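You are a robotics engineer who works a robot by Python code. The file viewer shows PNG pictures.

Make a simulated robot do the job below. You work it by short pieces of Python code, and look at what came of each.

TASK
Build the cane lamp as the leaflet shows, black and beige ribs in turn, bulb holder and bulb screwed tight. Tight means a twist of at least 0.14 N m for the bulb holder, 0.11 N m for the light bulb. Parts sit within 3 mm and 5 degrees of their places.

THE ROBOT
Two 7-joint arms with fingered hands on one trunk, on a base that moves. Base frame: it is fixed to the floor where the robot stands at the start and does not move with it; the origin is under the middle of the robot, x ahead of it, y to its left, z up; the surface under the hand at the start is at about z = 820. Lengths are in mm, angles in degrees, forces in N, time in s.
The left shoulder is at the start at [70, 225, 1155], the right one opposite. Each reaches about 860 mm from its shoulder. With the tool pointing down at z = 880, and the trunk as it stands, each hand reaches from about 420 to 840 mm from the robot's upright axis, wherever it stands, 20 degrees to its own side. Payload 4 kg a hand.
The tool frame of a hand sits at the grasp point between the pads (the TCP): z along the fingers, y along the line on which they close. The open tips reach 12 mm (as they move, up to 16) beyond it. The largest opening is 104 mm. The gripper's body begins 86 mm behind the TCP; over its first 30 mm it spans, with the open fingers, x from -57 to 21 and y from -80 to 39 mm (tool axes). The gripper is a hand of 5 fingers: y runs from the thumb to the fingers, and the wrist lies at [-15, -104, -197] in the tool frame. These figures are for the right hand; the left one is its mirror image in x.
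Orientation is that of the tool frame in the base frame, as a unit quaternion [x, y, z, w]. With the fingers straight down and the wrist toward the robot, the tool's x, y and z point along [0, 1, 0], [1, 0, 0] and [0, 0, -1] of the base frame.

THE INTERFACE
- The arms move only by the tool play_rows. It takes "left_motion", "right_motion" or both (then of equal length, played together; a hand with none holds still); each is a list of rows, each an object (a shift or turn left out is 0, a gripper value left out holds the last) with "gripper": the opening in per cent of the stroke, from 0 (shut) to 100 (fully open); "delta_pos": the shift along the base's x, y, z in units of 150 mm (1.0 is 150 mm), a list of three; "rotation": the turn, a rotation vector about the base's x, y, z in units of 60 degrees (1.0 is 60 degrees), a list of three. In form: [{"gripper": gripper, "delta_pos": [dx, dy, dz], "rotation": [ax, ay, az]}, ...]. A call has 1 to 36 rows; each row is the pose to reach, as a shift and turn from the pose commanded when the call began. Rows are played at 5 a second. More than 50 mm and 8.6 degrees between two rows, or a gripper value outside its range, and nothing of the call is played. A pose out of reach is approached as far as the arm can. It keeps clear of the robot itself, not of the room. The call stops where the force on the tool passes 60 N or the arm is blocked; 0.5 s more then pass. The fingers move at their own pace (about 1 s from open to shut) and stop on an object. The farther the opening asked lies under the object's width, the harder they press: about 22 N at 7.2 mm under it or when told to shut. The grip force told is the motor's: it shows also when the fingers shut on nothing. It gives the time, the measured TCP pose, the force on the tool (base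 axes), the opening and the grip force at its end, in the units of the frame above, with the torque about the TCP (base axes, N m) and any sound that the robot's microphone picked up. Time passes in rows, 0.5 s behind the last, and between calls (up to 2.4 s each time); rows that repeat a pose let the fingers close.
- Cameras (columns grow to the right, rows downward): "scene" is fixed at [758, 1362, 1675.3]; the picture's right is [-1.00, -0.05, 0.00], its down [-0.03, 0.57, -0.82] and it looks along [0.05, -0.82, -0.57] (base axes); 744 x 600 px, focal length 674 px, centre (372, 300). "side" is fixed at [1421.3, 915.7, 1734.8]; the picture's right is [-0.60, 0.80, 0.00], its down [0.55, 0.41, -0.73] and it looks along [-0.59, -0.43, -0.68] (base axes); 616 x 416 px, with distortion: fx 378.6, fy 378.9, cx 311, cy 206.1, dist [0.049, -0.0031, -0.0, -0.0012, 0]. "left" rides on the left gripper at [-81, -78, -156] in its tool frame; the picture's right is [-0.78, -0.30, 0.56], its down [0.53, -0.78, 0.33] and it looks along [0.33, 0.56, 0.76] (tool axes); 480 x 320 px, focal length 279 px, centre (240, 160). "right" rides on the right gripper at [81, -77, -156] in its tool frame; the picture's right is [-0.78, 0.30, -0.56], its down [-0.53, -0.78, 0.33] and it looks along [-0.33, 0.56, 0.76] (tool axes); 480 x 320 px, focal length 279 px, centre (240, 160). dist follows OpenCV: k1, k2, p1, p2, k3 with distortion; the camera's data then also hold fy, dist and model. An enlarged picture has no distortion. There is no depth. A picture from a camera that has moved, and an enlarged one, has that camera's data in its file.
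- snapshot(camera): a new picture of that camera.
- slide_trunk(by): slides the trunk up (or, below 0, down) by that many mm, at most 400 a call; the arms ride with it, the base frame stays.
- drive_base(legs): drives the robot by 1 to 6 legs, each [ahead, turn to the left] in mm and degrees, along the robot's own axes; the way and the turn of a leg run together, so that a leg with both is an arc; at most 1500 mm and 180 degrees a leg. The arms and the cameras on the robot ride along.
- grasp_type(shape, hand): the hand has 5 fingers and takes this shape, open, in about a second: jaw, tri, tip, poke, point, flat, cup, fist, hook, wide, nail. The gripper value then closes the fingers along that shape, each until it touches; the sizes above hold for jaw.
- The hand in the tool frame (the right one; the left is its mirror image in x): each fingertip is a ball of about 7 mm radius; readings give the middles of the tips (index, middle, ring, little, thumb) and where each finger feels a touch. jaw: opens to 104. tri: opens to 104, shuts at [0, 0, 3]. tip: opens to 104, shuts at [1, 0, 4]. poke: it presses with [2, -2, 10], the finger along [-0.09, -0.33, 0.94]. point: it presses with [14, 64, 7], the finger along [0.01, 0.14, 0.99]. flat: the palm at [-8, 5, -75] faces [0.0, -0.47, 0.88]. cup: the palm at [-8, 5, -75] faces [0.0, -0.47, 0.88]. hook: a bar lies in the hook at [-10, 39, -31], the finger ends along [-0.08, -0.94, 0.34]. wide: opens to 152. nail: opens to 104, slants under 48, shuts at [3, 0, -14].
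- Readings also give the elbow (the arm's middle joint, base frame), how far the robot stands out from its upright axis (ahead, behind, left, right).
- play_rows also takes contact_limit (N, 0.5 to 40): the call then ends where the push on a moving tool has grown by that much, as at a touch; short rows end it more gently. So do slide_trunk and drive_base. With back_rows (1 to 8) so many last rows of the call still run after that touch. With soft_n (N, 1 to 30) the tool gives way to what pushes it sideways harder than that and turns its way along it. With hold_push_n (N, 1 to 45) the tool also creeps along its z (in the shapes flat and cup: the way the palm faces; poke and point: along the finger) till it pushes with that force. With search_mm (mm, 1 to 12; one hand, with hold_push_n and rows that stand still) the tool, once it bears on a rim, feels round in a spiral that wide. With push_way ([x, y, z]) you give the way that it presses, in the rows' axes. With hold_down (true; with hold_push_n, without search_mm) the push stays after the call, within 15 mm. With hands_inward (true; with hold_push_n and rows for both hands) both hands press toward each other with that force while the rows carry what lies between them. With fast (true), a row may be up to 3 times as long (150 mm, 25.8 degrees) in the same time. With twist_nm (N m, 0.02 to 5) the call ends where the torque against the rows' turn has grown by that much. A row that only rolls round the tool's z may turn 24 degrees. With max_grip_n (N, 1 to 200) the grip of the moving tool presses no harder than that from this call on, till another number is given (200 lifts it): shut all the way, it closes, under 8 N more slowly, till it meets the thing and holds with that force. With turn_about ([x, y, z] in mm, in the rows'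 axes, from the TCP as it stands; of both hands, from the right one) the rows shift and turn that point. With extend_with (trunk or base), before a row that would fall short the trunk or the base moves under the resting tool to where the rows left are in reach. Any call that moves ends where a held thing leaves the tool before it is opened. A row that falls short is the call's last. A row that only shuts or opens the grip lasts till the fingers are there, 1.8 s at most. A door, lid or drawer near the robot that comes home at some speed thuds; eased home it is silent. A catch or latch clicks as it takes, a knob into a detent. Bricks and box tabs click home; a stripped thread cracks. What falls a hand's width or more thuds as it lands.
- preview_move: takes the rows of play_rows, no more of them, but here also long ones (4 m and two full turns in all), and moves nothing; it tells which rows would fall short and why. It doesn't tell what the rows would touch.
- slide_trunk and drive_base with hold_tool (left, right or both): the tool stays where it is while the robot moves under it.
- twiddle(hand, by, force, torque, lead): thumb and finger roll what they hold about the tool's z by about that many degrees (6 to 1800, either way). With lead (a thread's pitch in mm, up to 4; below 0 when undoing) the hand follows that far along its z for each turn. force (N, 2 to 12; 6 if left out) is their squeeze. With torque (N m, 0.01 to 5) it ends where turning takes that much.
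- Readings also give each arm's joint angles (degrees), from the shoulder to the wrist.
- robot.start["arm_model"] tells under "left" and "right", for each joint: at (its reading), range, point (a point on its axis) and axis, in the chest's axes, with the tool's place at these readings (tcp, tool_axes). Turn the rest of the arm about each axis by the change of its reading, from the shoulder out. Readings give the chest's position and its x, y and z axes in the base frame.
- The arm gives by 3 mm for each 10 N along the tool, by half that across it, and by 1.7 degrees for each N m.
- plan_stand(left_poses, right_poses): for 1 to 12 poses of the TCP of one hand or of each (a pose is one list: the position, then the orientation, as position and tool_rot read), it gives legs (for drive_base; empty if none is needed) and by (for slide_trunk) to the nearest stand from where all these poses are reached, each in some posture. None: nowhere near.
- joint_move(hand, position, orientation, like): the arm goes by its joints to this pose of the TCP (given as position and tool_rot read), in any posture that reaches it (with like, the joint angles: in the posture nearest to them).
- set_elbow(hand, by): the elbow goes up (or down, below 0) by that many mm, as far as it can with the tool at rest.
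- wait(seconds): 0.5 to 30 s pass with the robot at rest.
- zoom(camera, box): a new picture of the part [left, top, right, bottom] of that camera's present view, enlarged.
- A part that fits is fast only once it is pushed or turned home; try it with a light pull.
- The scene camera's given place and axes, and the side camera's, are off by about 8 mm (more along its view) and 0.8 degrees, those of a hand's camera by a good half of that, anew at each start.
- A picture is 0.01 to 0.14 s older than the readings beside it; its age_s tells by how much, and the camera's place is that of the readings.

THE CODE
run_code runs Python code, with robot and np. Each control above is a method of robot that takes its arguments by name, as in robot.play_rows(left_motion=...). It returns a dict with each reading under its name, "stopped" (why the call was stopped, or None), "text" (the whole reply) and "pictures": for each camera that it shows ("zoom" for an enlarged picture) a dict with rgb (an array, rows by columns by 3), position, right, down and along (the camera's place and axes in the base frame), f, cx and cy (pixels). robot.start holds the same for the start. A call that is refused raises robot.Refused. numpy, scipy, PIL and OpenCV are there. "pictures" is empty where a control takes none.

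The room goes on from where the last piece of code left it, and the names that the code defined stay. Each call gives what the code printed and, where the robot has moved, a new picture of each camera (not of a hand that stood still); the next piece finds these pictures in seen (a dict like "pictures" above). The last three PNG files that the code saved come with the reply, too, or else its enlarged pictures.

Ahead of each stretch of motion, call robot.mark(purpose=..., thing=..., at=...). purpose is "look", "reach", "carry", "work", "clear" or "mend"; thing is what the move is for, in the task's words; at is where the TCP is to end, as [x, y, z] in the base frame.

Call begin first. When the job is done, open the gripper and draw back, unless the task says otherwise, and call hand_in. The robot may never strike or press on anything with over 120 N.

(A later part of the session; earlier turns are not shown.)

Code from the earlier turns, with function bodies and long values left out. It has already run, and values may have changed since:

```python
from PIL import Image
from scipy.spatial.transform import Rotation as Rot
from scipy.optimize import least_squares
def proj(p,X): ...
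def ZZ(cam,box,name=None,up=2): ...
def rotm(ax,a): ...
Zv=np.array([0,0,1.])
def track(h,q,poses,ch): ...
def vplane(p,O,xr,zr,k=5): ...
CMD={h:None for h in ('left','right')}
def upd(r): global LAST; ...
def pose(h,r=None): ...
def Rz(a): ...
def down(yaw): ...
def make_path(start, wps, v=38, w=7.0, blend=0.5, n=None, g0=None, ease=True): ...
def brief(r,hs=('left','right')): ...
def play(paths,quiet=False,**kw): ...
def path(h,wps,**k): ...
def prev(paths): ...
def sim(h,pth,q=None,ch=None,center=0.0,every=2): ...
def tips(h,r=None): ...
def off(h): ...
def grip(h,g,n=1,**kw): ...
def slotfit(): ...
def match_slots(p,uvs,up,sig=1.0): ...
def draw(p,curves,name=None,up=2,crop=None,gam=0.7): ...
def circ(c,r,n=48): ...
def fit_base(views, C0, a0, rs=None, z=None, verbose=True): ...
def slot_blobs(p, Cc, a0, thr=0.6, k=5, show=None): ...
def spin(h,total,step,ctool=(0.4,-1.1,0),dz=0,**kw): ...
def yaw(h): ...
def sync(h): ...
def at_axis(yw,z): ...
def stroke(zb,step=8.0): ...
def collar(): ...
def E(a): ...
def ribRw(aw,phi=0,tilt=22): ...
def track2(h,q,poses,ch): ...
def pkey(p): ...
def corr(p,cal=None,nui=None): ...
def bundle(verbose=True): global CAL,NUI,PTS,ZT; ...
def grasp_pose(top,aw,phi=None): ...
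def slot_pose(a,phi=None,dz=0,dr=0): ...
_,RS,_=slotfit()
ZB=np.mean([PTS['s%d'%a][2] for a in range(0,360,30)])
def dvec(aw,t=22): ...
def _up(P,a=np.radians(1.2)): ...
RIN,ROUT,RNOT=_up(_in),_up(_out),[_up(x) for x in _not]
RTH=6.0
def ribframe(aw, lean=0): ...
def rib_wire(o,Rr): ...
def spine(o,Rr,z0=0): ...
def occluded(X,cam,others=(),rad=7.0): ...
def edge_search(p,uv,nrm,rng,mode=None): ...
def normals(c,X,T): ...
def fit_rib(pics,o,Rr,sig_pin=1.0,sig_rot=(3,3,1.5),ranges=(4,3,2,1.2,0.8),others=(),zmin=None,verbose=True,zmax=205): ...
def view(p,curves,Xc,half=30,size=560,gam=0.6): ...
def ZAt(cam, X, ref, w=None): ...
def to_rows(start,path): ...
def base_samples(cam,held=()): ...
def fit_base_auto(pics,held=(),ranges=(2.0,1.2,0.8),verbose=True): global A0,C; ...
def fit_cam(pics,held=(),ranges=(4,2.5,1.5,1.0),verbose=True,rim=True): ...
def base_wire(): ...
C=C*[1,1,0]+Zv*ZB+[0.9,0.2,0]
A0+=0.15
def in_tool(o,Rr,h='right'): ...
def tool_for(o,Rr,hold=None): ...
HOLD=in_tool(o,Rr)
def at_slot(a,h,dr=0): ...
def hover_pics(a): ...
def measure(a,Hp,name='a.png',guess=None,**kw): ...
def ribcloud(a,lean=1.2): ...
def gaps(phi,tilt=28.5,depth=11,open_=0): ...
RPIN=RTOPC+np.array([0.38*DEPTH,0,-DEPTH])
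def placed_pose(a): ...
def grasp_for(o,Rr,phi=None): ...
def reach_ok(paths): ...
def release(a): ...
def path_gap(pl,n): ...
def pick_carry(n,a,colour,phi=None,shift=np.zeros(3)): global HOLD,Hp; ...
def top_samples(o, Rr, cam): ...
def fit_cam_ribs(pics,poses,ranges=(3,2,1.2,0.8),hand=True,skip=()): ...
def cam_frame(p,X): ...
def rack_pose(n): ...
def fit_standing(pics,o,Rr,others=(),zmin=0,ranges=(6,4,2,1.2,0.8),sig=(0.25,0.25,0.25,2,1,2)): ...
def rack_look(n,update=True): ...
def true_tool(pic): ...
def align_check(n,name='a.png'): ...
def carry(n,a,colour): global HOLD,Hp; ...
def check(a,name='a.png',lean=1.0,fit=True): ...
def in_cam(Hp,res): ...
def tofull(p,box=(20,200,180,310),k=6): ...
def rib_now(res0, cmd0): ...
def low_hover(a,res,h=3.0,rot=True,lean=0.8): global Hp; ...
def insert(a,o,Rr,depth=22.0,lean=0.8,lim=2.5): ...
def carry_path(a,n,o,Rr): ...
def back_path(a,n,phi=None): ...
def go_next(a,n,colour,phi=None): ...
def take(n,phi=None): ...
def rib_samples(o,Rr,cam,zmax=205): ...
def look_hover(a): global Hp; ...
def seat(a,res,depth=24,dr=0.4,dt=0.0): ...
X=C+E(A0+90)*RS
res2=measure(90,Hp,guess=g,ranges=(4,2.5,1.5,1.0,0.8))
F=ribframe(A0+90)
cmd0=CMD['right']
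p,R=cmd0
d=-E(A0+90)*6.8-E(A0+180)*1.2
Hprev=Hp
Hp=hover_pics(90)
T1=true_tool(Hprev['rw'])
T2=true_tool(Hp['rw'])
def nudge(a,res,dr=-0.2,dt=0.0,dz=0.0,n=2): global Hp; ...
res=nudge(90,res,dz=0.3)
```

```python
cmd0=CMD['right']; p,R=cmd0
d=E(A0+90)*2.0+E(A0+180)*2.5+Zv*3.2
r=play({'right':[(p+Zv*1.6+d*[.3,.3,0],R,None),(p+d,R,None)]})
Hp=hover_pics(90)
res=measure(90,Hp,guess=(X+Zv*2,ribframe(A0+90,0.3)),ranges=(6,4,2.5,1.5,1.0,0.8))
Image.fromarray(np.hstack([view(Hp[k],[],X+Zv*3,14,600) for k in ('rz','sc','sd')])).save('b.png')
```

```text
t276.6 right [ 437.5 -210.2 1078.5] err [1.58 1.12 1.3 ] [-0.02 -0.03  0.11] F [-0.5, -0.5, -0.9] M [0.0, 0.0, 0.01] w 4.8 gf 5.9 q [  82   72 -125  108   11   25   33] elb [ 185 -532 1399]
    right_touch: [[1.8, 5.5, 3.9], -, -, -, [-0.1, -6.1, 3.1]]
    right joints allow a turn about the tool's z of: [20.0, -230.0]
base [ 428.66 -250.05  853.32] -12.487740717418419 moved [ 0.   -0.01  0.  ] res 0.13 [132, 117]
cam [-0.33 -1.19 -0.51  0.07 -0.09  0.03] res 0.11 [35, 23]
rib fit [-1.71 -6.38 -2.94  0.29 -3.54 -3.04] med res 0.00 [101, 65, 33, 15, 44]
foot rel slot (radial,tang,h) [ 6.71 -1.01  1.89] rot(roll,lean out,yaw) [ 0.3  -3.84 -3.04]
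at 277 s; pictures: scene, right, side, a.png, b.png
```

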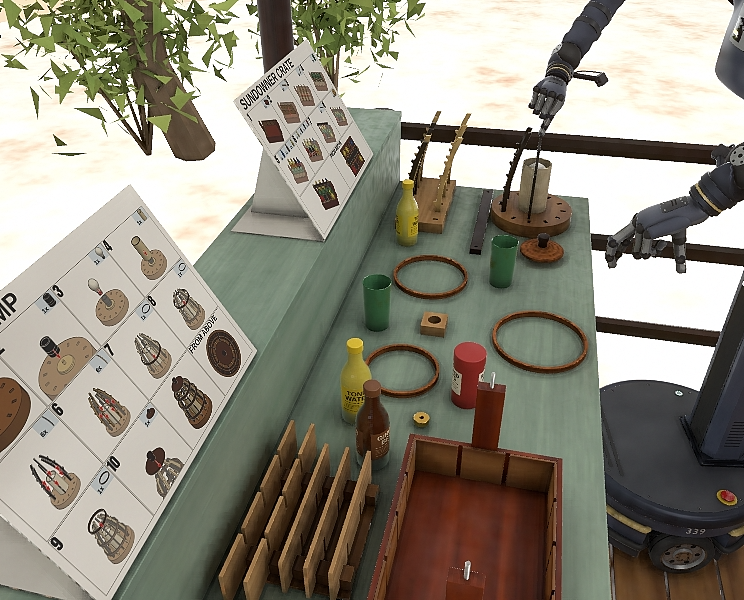

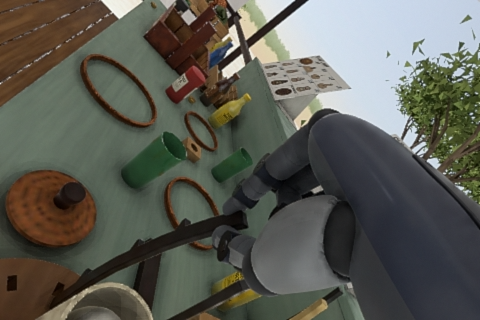

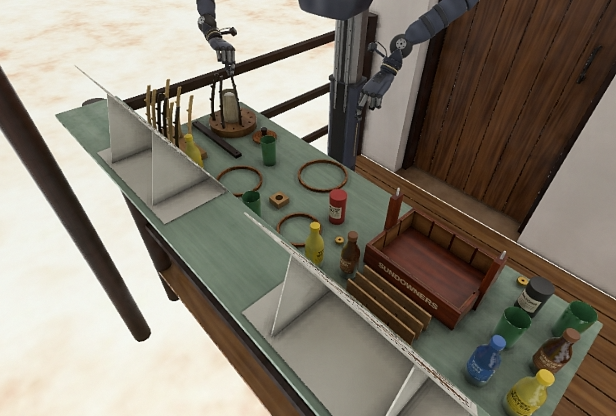

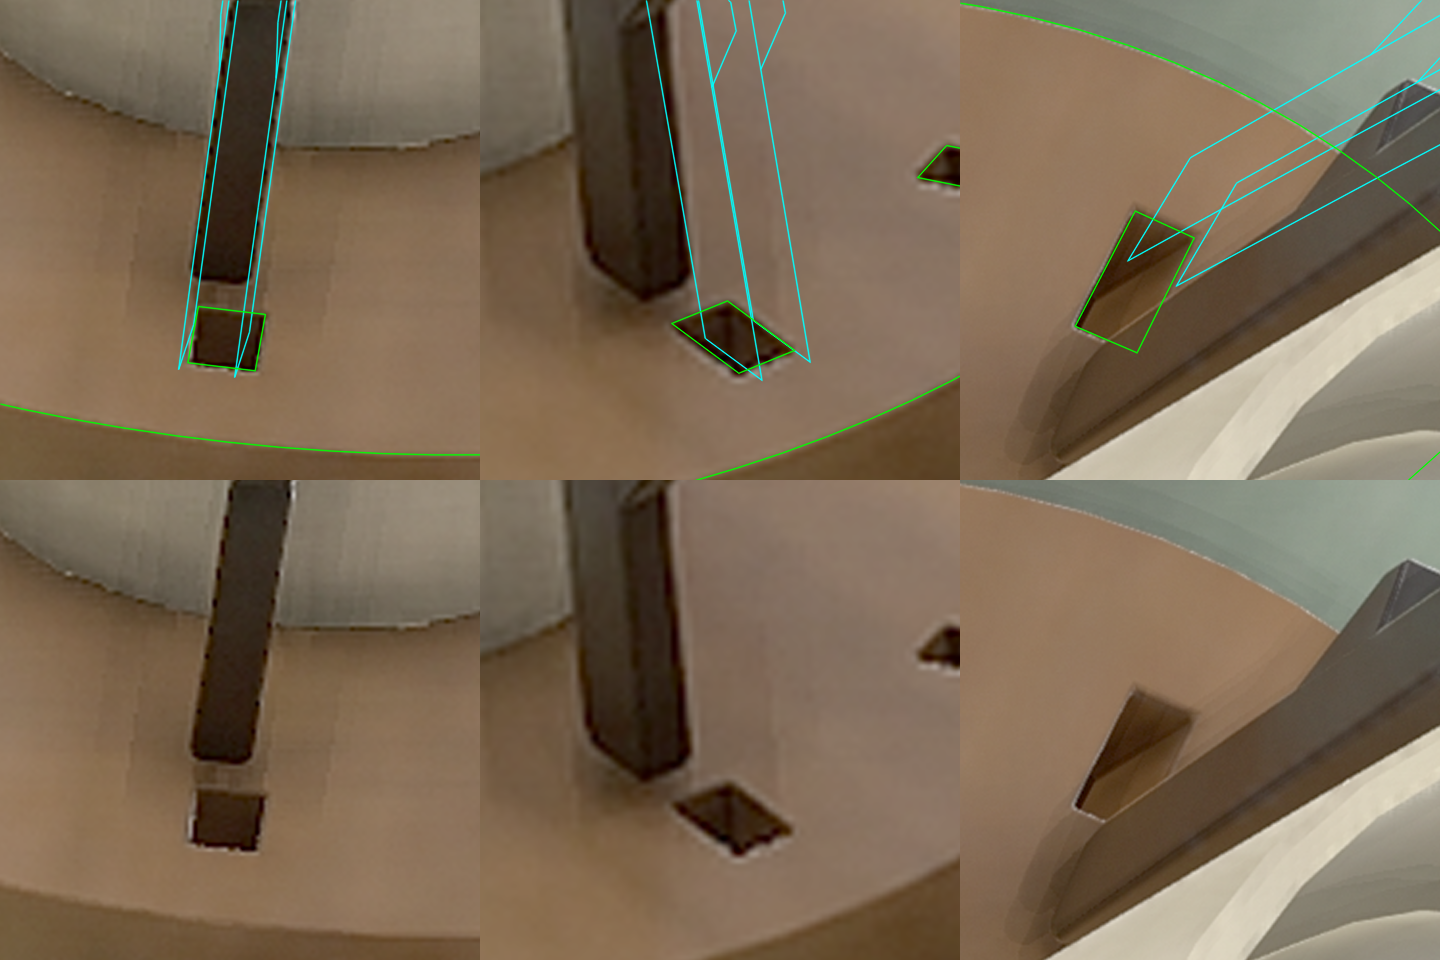

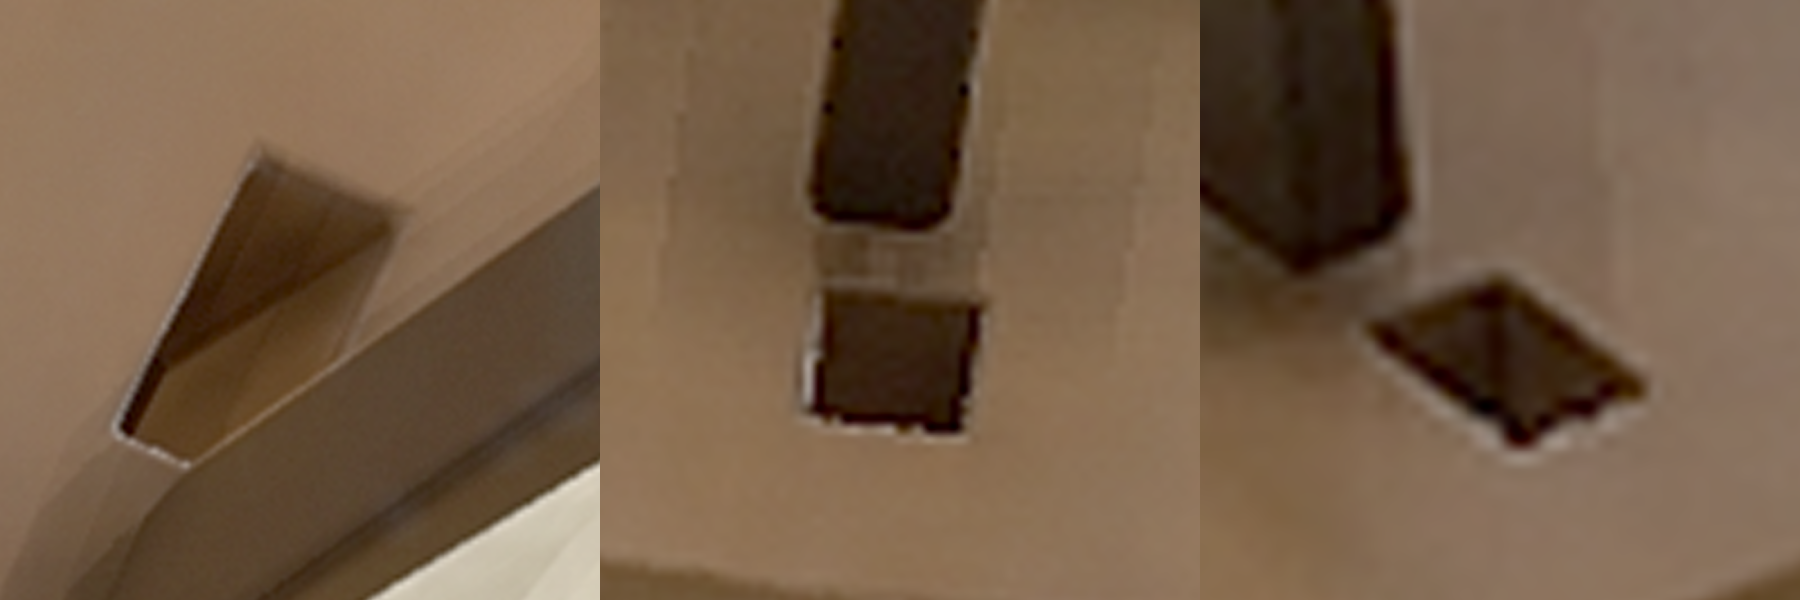

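```python
res=measure(90,Hp,guess=(X+Zv*1-E(A0+90)*14,ribframe(A0+90,-2.8)),ranges=(4,2.5,1.5,1.0,0.8))
z=ZZ('right',[170,170,320,280]); z2=ZZ('scene',[500,85,590,157]); z3=ZZ('side',[200,40,260,85])
cv=[(w,(0,255,255)) for w in rib_wire(*res)]
top=res[0]+res[1]@RPIN
Image.fromarray(np.hstack([view(z,[],top,30,600),view(z2,[],top,35,600),view(z3,[],top,35,600)])).save('b.png')
pt,Rt=true_tool(Hp['rw']); print('pin in tool',Rt.T@(top-pt), 'rib axes in tool',Rt.T@res[1])
print(HOLD)
```

```text
base [ 428.64 -250.02  853.32] -12.48256369632045 moved [-0.02  0.03  0.01] res 0.13 [152, 144]
cam [-0.11 -1.59 -1.32  0.02 -0.02  0.05] res 0.10 [41, 28]
rib fit [ 0.13  2.07 -0.46 -0.22  0.86 -1.74] med res 0.12 [100, 104, 72, 28, 48]
foot rel slot (radial,tang,h) [-15.32  -1.68   0.15] rot(roll,lean out,yaw) [-0.26  3.66 -1.74]
pin in tool [ 1.05 -1.98  7.27] rib axes in tool [[ 0.07  0.97 -0.22]
 [ 0.85  0.05  0.52]
 [ 0.52 -0.22 -0.83]]
(array([ 52.32, -65.07, 208.17]), array([[ 0.08,  0.97, -0.22],
       [ 0.89,  0.03,  0.45],
       [ 0.45, -0.24, -0.86]]))
at 277 s; pictures: a.png, b.png
```

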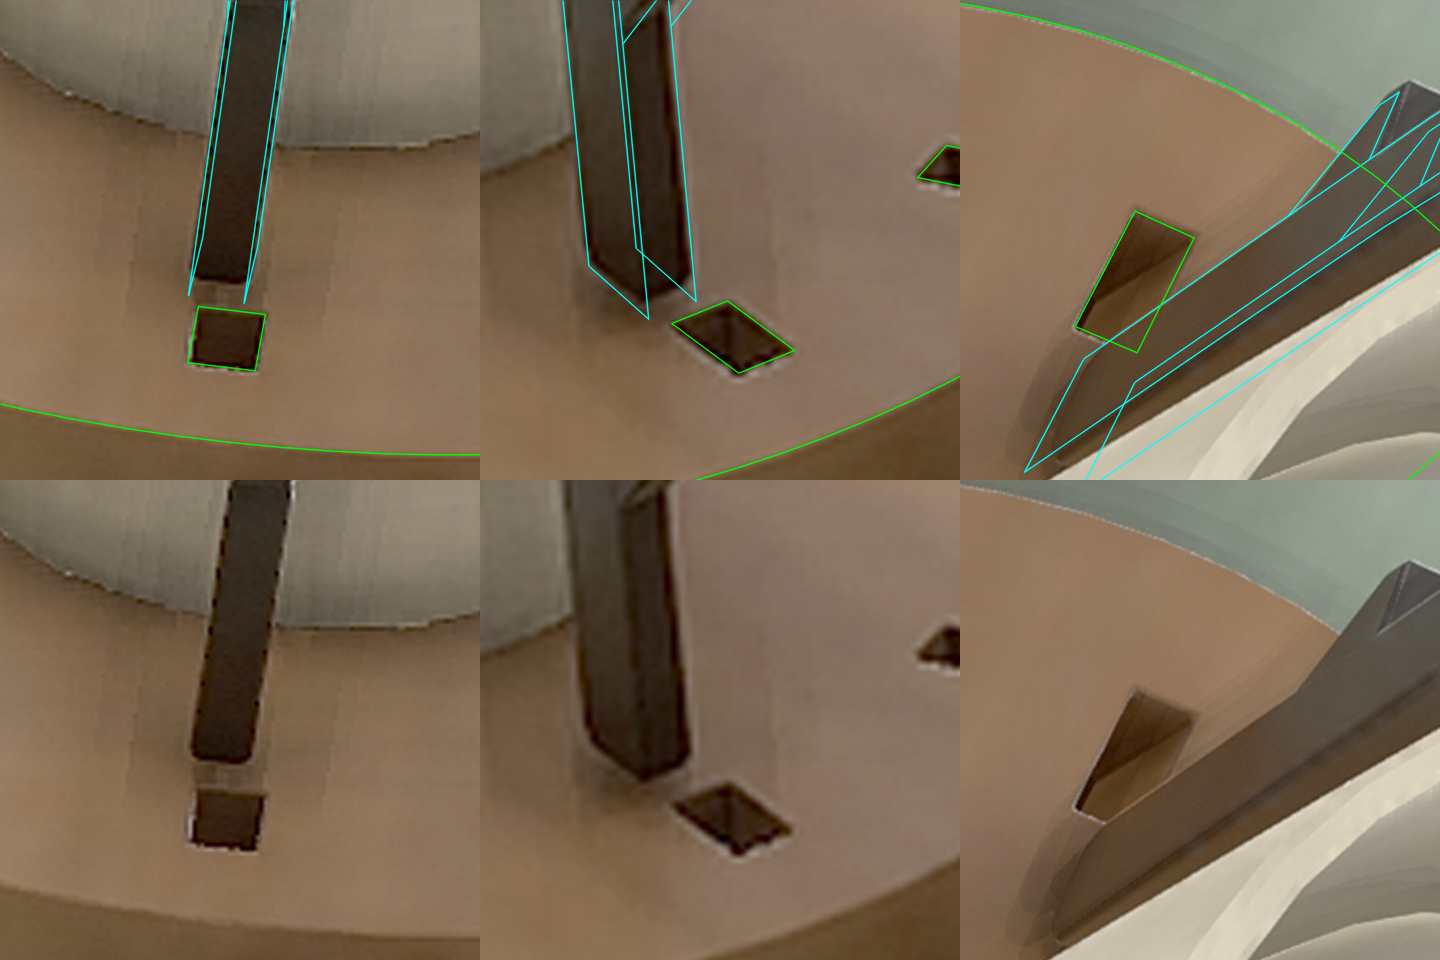

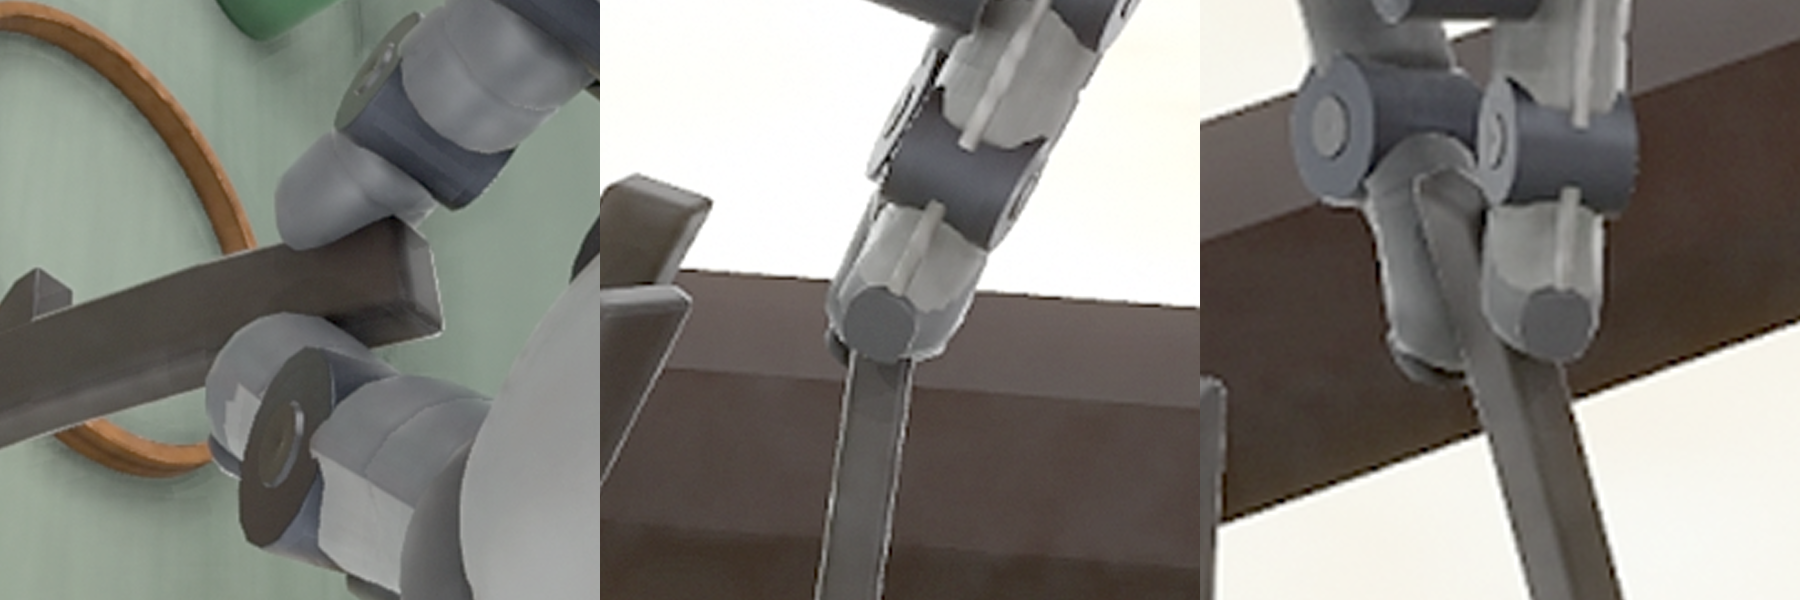

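```python
cmd0=CMD['right']; p,R=cmd0; hold=(R.T@(res[0]-p),R.T@res[1])
t1=tool_for(X+Zv*3.0,ribframe(A0+90,1.0),hold)
print(t1[0]-p)
pl=make_path(cmd0,[t1],n=5); pl=[(q+Zv*dz,Rq,None) for (q,Rq,_),dz in zip(pl,(1.0,1.5,1.0,0.4,0))]
r=play({'right':pl})
Hp=hover_pics(90)
def measure2(a,Hp,guess):
    # coarse search over the lean about the pinch, then the fine fit
    o,Rr=guess; pin=o+Rr@RPIN; best=None
    import io,contextlib
    for dl in (0,2,4,-2):
        R2=Rr@rotm([0,1,0],np.radians(dl)); g=(pin-R2@RPIN,R2); s=io.StringIO()
        with contextlib.redirect_stdout(s): out=measure(a,Hp,guess=g,ranges=(6,4,2.5,1.5,1.0,0.8))
        ln=[l for l in s.getvalue().split('\n') if l.startswith('rib fit')][0]; cnt=eval(ln[ln.rindex('['):])
        sc=sum(cnt)
        if best is None or sc>best[0]: best=(sc,out)
        if cnt[1]>90 and cnt[2]>80: break
    return measure(a,Hp,guess=best[1],ranges=(2,1.2,0.8))
res=measure2(90,Hp,rib_now(res,cmd0))
```

```text
[-0.23 -2.89  0.01]
t277.8 right [ 436.4 -213.3 1078.7] err [0.71 0.91 1.49] [-0.13  0.04 -0.05] F [-1.4, -0.7, 0.0] M [0.01, 0.01, 0.0] w 4.5 gf 6.1 q [  78   72 -122  104   14   32   30] elb [ 185 -532 1392]
    right_touch: [[1.6, 5.1, 3.6], -, -, -, [-1.0, -7.4, 3.0]]
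    right joints allow a turn about the tool's z of: [30.0, -220.0]
base [ 428.66 -250.03  853.32] -12.48416510410659 moved [-0.01  0.01  0.01] res 0.13 [139, 124]
cam [-0.38 -0.37 -0.15  0.06 -0.06  0.03] res 0.06 [22, 16]
rib fit [-0.02 -0.06  0.03 -0.03 -0.13 -0.07] med res 0.16 [96, 101, 73, 27, 43]
foot rel slot (radial,tang,h) [-2.78  1.37  0.23] rot(roll,lean out,yaw) [ 0.13 -0.33 -0.15]
at 278 s; pictures: scene, right, side, a.png
```

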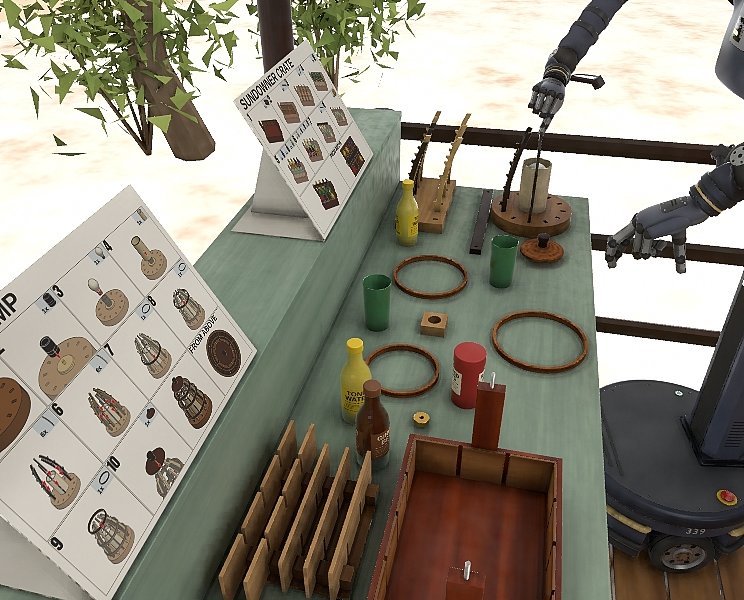

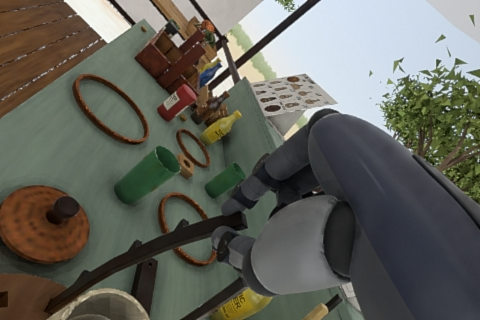

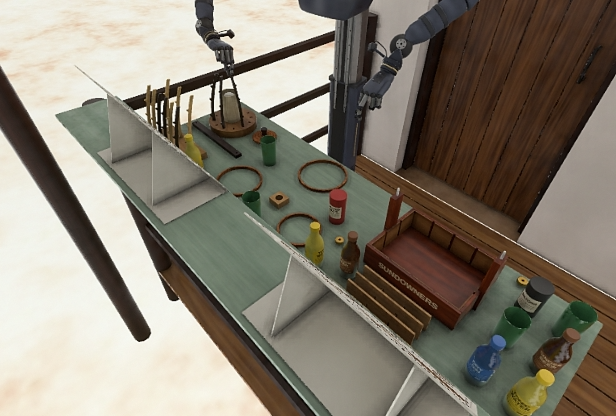

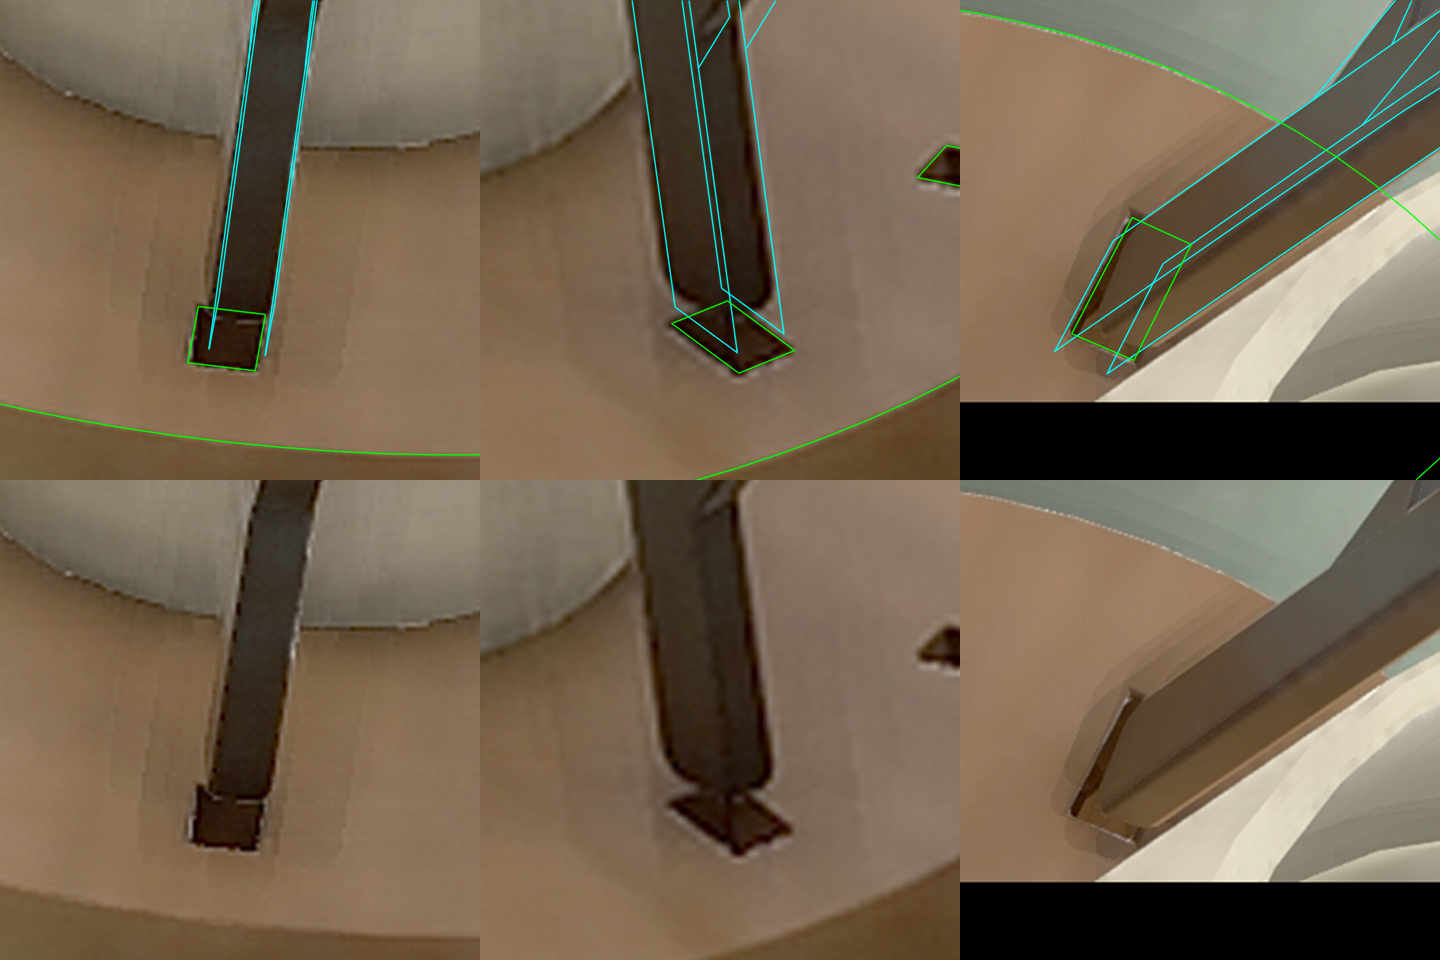

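```python
if 'rib_samples0' not in globals(): rib_samples0=rib_samples
ZF=1.3; FOOT=True
def rib_samples(o,Rr,cam,zmax=205):
    P,T=rib_samples0(o,Rr,cam,zmax)
    if not FOOT: return P,T
    v=Rr.T@(cam-o); v/=np.linalg.norm(v); Pe=[];Te=[]
    for s in (-1,1):
        if s*v[0]>0.12:
            for y in np.linspace(-1.6,1.6,5): Pe.append([s*6.0,y,ZF]); Te.append([0,1,0])
        if s*v[1]>0.12:
            for x in np.linspace(-4.2,4.2,9): Pe.append([x,s*3.0,ZF]); Te.append([1,0,0])
    if not Pe: return P,T
    return np.vstack([P,Pe]),np.vstack([T,Te])
def refit(Hq,g,a):
    F=ribframe(A0+a); X=C+E(A0+a)*RS
    o,Rr=fit_rib([Hq['sc'],Hq['sd'],Hq['rw'],Hq['rz'],Hq['sc2']],g[0],g[1],sig_pin=2.5,zmin=ZB-0.5,ranges=(2,1.5,1.0,0.8))
    print('foot rel slot',F.T@(o-X),'rot',np.degrees(Rot.from_matrix(F.T@Rr).as_rotvec()))
    return o,Rr
rA=refit(Hprev,res2,90)
rB=refit(Hp,(res[0]+Zv*2.7,res[1]),90)
ims=[]
for Hq,rr in ((Hprev,rA),(Hp,rB)):
    cv=[(w,(0,255,255)) for w in rib_wire(*rr)]+[(w,(0,255,0)) for w in base_wire()]
    ims.append(np.hstack([view(Hq[k],cv,X+Zv*20,34,560) for k in ('sc','sd','rw')]))
Image.fromarray(np.vstack(ims)).save('a.png')
```

```text
rib fit [ 0.11  0.22 -0.31  0.07  0.14 -0.1 ] med res 0.11 [110, 119, 120, 71, 43]
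foot rel slot [ 5.6   1.22 -0.3 ] rot [ 0.31 -1.27 -1.74]
rib fit [ 0.13 -0.54 -0.45  0.24  0.15  0.04] med res 0.11 [91, 116, 98, 49, 46]
foot rel slot [-3.84  2.08  2.38] rot [ 0.38 -0.18 -0.12]
at 278 s; pictures: a.png
```

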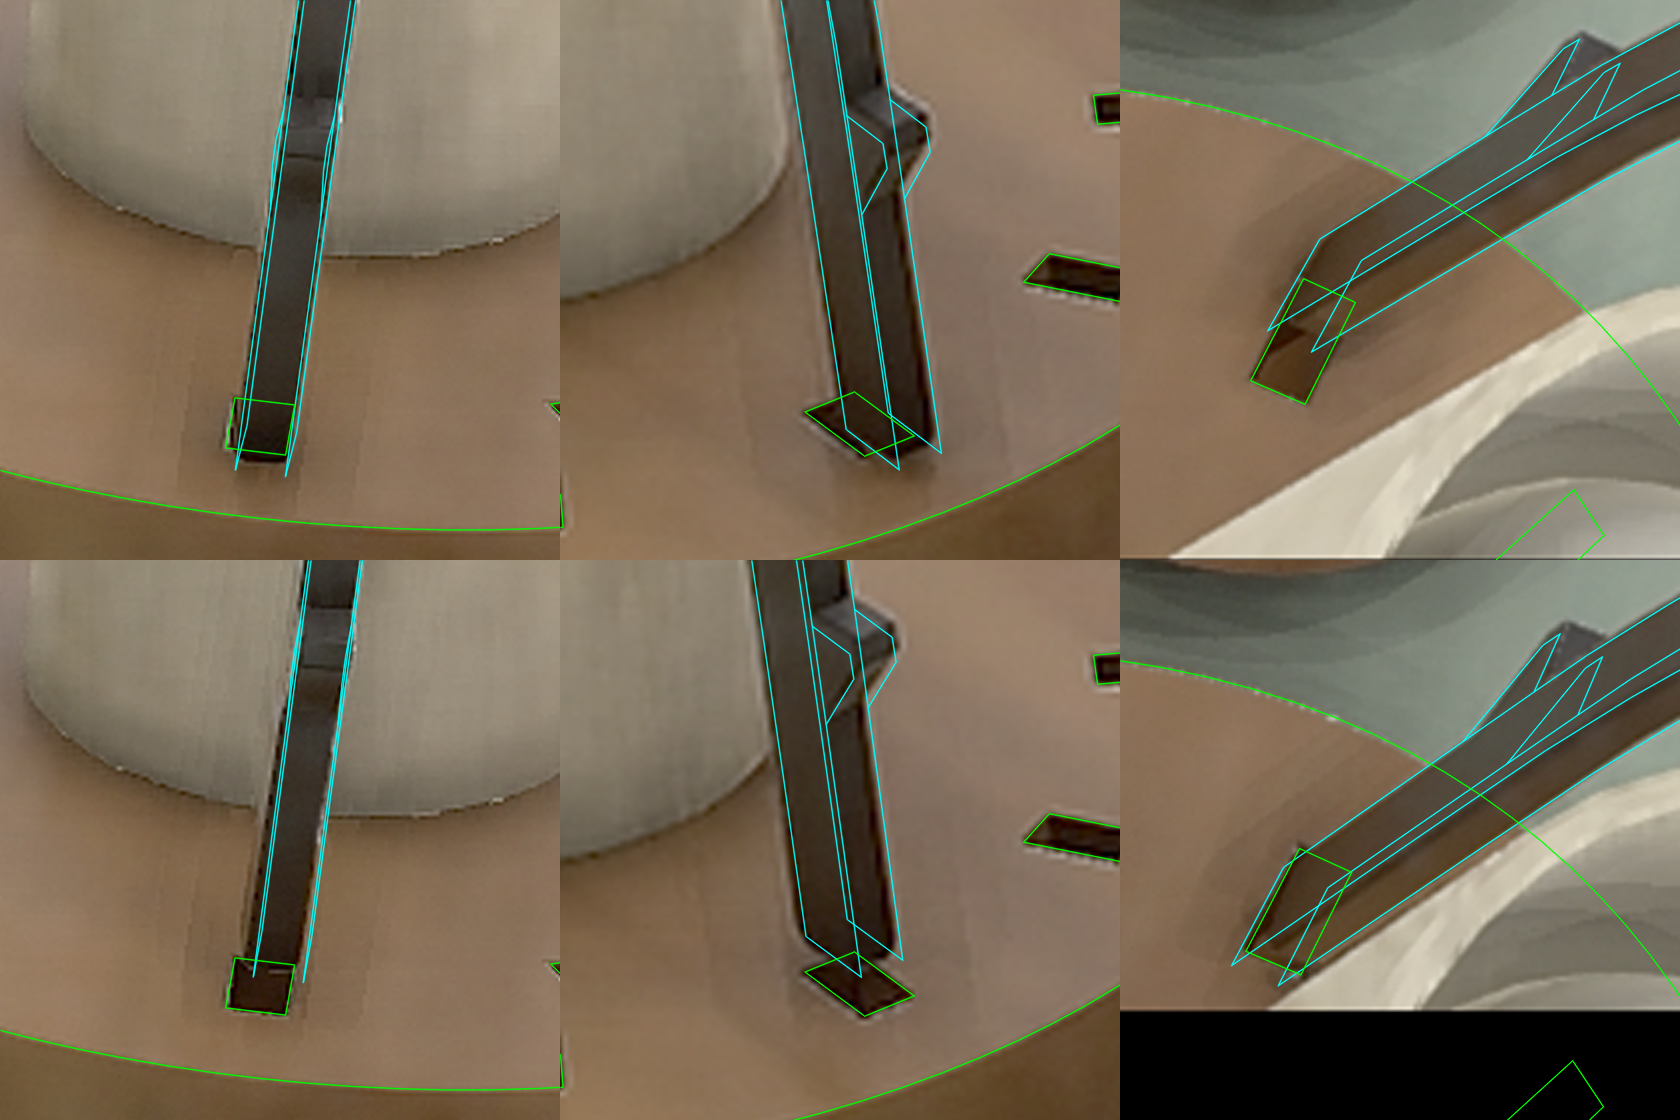

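```python
FOOT=False
def fit_foot(pics,o,Rr,zmax=30,ranges=(1.6,1.2,0.8,0.7),verbose=True):
    x=np.zeros(3); cs=[corr(p) for p in pics]
    for rg in ranges:
        o1=o+x; data=[]
        for p,c in zip(pics,cs):
            P,T=rib_samples0(o1,Rr,c['position'],205); k=P[:,2]<zmax; P,T=P[k],T[k]; X=o1+P@Rr.T
            k=~occluded(X,c['position'],())&(X[:,2]>ZB+0.6); P,T,X=P[k],T[k],X[k]
            if len(P)==0: continue
            uv,n=normals(c,X,T@Rr.T); sc=c['f']/np.mean((X-c['position'])@c['along'])
            s,w=edge_search(p,uv,n,max(1.6,rg*sc)); data.append((c,P,uv+n*s[:,None],n,w,sc,p['cam']))
        def f(x): return np.concatenate([((proj(c,o+x+P@Rr.T)-tg)*n).sum(1)/sc*w/0.3 for c,P,tg,n,w,sc,_ in data]+[x/np.array([2,2,1.5])])
        s=least_squares(f,x,loss='soft_l1'); x=s.x
    if verbose:
        out=[]
        for c,P,tg,n,w,sc,nm in data:
            e=(proj(c,o+x+P@Rr.T)-tg); en=(e*n).sum(1)/sc; side=P[:,2]>2; n0=n[side][0] if side.any() else n[0]; sg=np.sign(n@n0)
            out.append('%s %d: %.2f'%(nm,w.sum(),np.average((en*sg)[side],weights=w[side]+1e-9) if side.any() else 0))
        print('foot fit moved',x,out)
    return o+x,Rr
def show(a,Hq,rr,name='a.png',keys=('sc','sd','rz')):
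    F=ribframe(A0+a); X=C+E(A0+a)*RS
    print('foot rel slot (radial,tang,h)',F.T@(rr[0]-X),'rot(roll,lean out,yaw)',np.degrees(Rot.from_matrix(F.T@rr[1]).as_rotvec()))
    cv=[(w,(0,255,255)) for w in rib_wire(*rr)]+[(w,(0,255,0)) for w in base_wire()]
    Image.fromarray(np.vstack([np.hstack([view(Hq[k],c,X+Zv*10,22,480) for k in keys]) for c in (cv,[])])).save(name)
for Hq,rr in ((Hprev,rA),(Hp,rB),(Hp,(res[0]+Zv*2.7,res[1]))):
    r2=fit_foot([Hq['sc'],Hq['sd'],Hq['rz']],*rr); show(90,Hq,r2)
```

```text
foot fit moved [ 0.44  0.37 -0.04] ['scene 35: -0.01', 'side 34: 0.23', 'right 33: 0.18']
foot rel slot (radial,tang,h) [ 6.06  0.87 -0.34] rot(roll,lean out,yaw) [ 0.31 -1.27 -1.74]
foot fit moved [ 0.91  0.31 -0.26] ['scene 37: 0.08', 'side 41: 0.12', 'right 29: 0.52']
foot rel slot (radial,tang,h) [-3.34  1.26  2.12] rot(roll,lean out,yaw) [ 0.38 -0.18 -0.12]
foot fit moved [ 0.05 -0.62 -0.74] ['scene 37: 0.09', 'side 41: 0.12', 'right 29: 0.56']
foot rel slot (radial,tang,h) [-3.37  1.2   2.19] rot(roll,lean out,yaw) [ 0.13 -0.33 -0.15]
at 278 s; pictures: a.png
```

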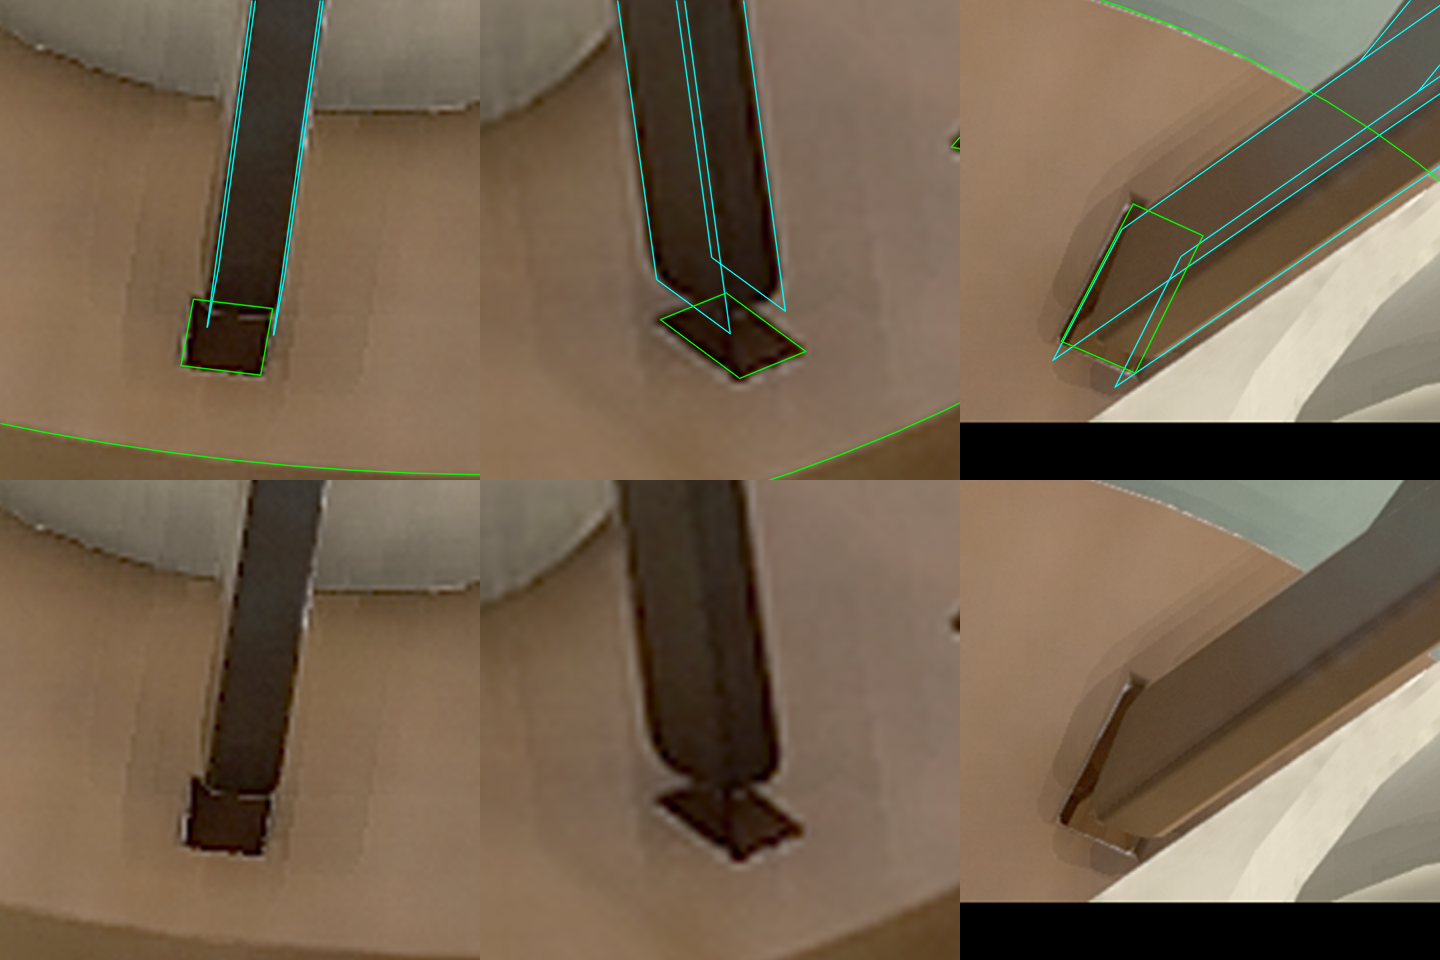

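```python
res=r2; res=(res[0]+E(A0+90)*1.25,res[1])
cmd0=CMD['right']; p,R=cmd0; d=X-E(A0+90)*0.2-res[0]; d[2]=-0.9; print(F.T@d)
r=play({'right':[(p+d*u,R,None) for u in (0.4,0.8,1.0)]},quiet=True)
def meas(a,guess,show_=True):
    global Hp
    Hp=hover_pics(a); o,Rr=guess
    fit_base_auto([Hp['sc'],Hp['sd']],[spine(o,Rr)]); fit_cam([Hp['rw'],Hp['rz']],[spine(o,Rr,6)])
    rr=fit_foot([Hp['sc'],Hp['sd'],Hp['rz']],o,Rr,ranges=(2.5,1.6,1.2,0.8,0.7)); show(a,Hp,rr)
    X=C+E(A0+a)*RS
    Image.fromarray(np.hstack([view(Hp[k],[],X+Zv*3,14,600) for k in ('rz','sc','sd')])).save('b.png')
    return rr
res=meas(90,rib_now(res,cmd0))
```

```text
[ 1.9  -1.22 -0.9 ]
base [ 428.66 -250.05  853.32] -12.493426347131575 moved [ 0.   -0.01 -0.01] res 0.13 [135, 117]
cam [-0.28 -0.33 -0.68  0.35 -0.08  0.02] res 0.07 [25, 17]
foot fit moved [-0.65 -0.77  0.16] ['scene 38: 0.03', 'side 41: 0.26', 'right 25: 0.37']
foot rel slot (radial,tang,h) [-1.1   0.46  1.45] rot(roll,lean out,yaw) [ 0.13 -0.33 -0.14]
at 279 s; pictures: scene, side, a.png, b.png
```

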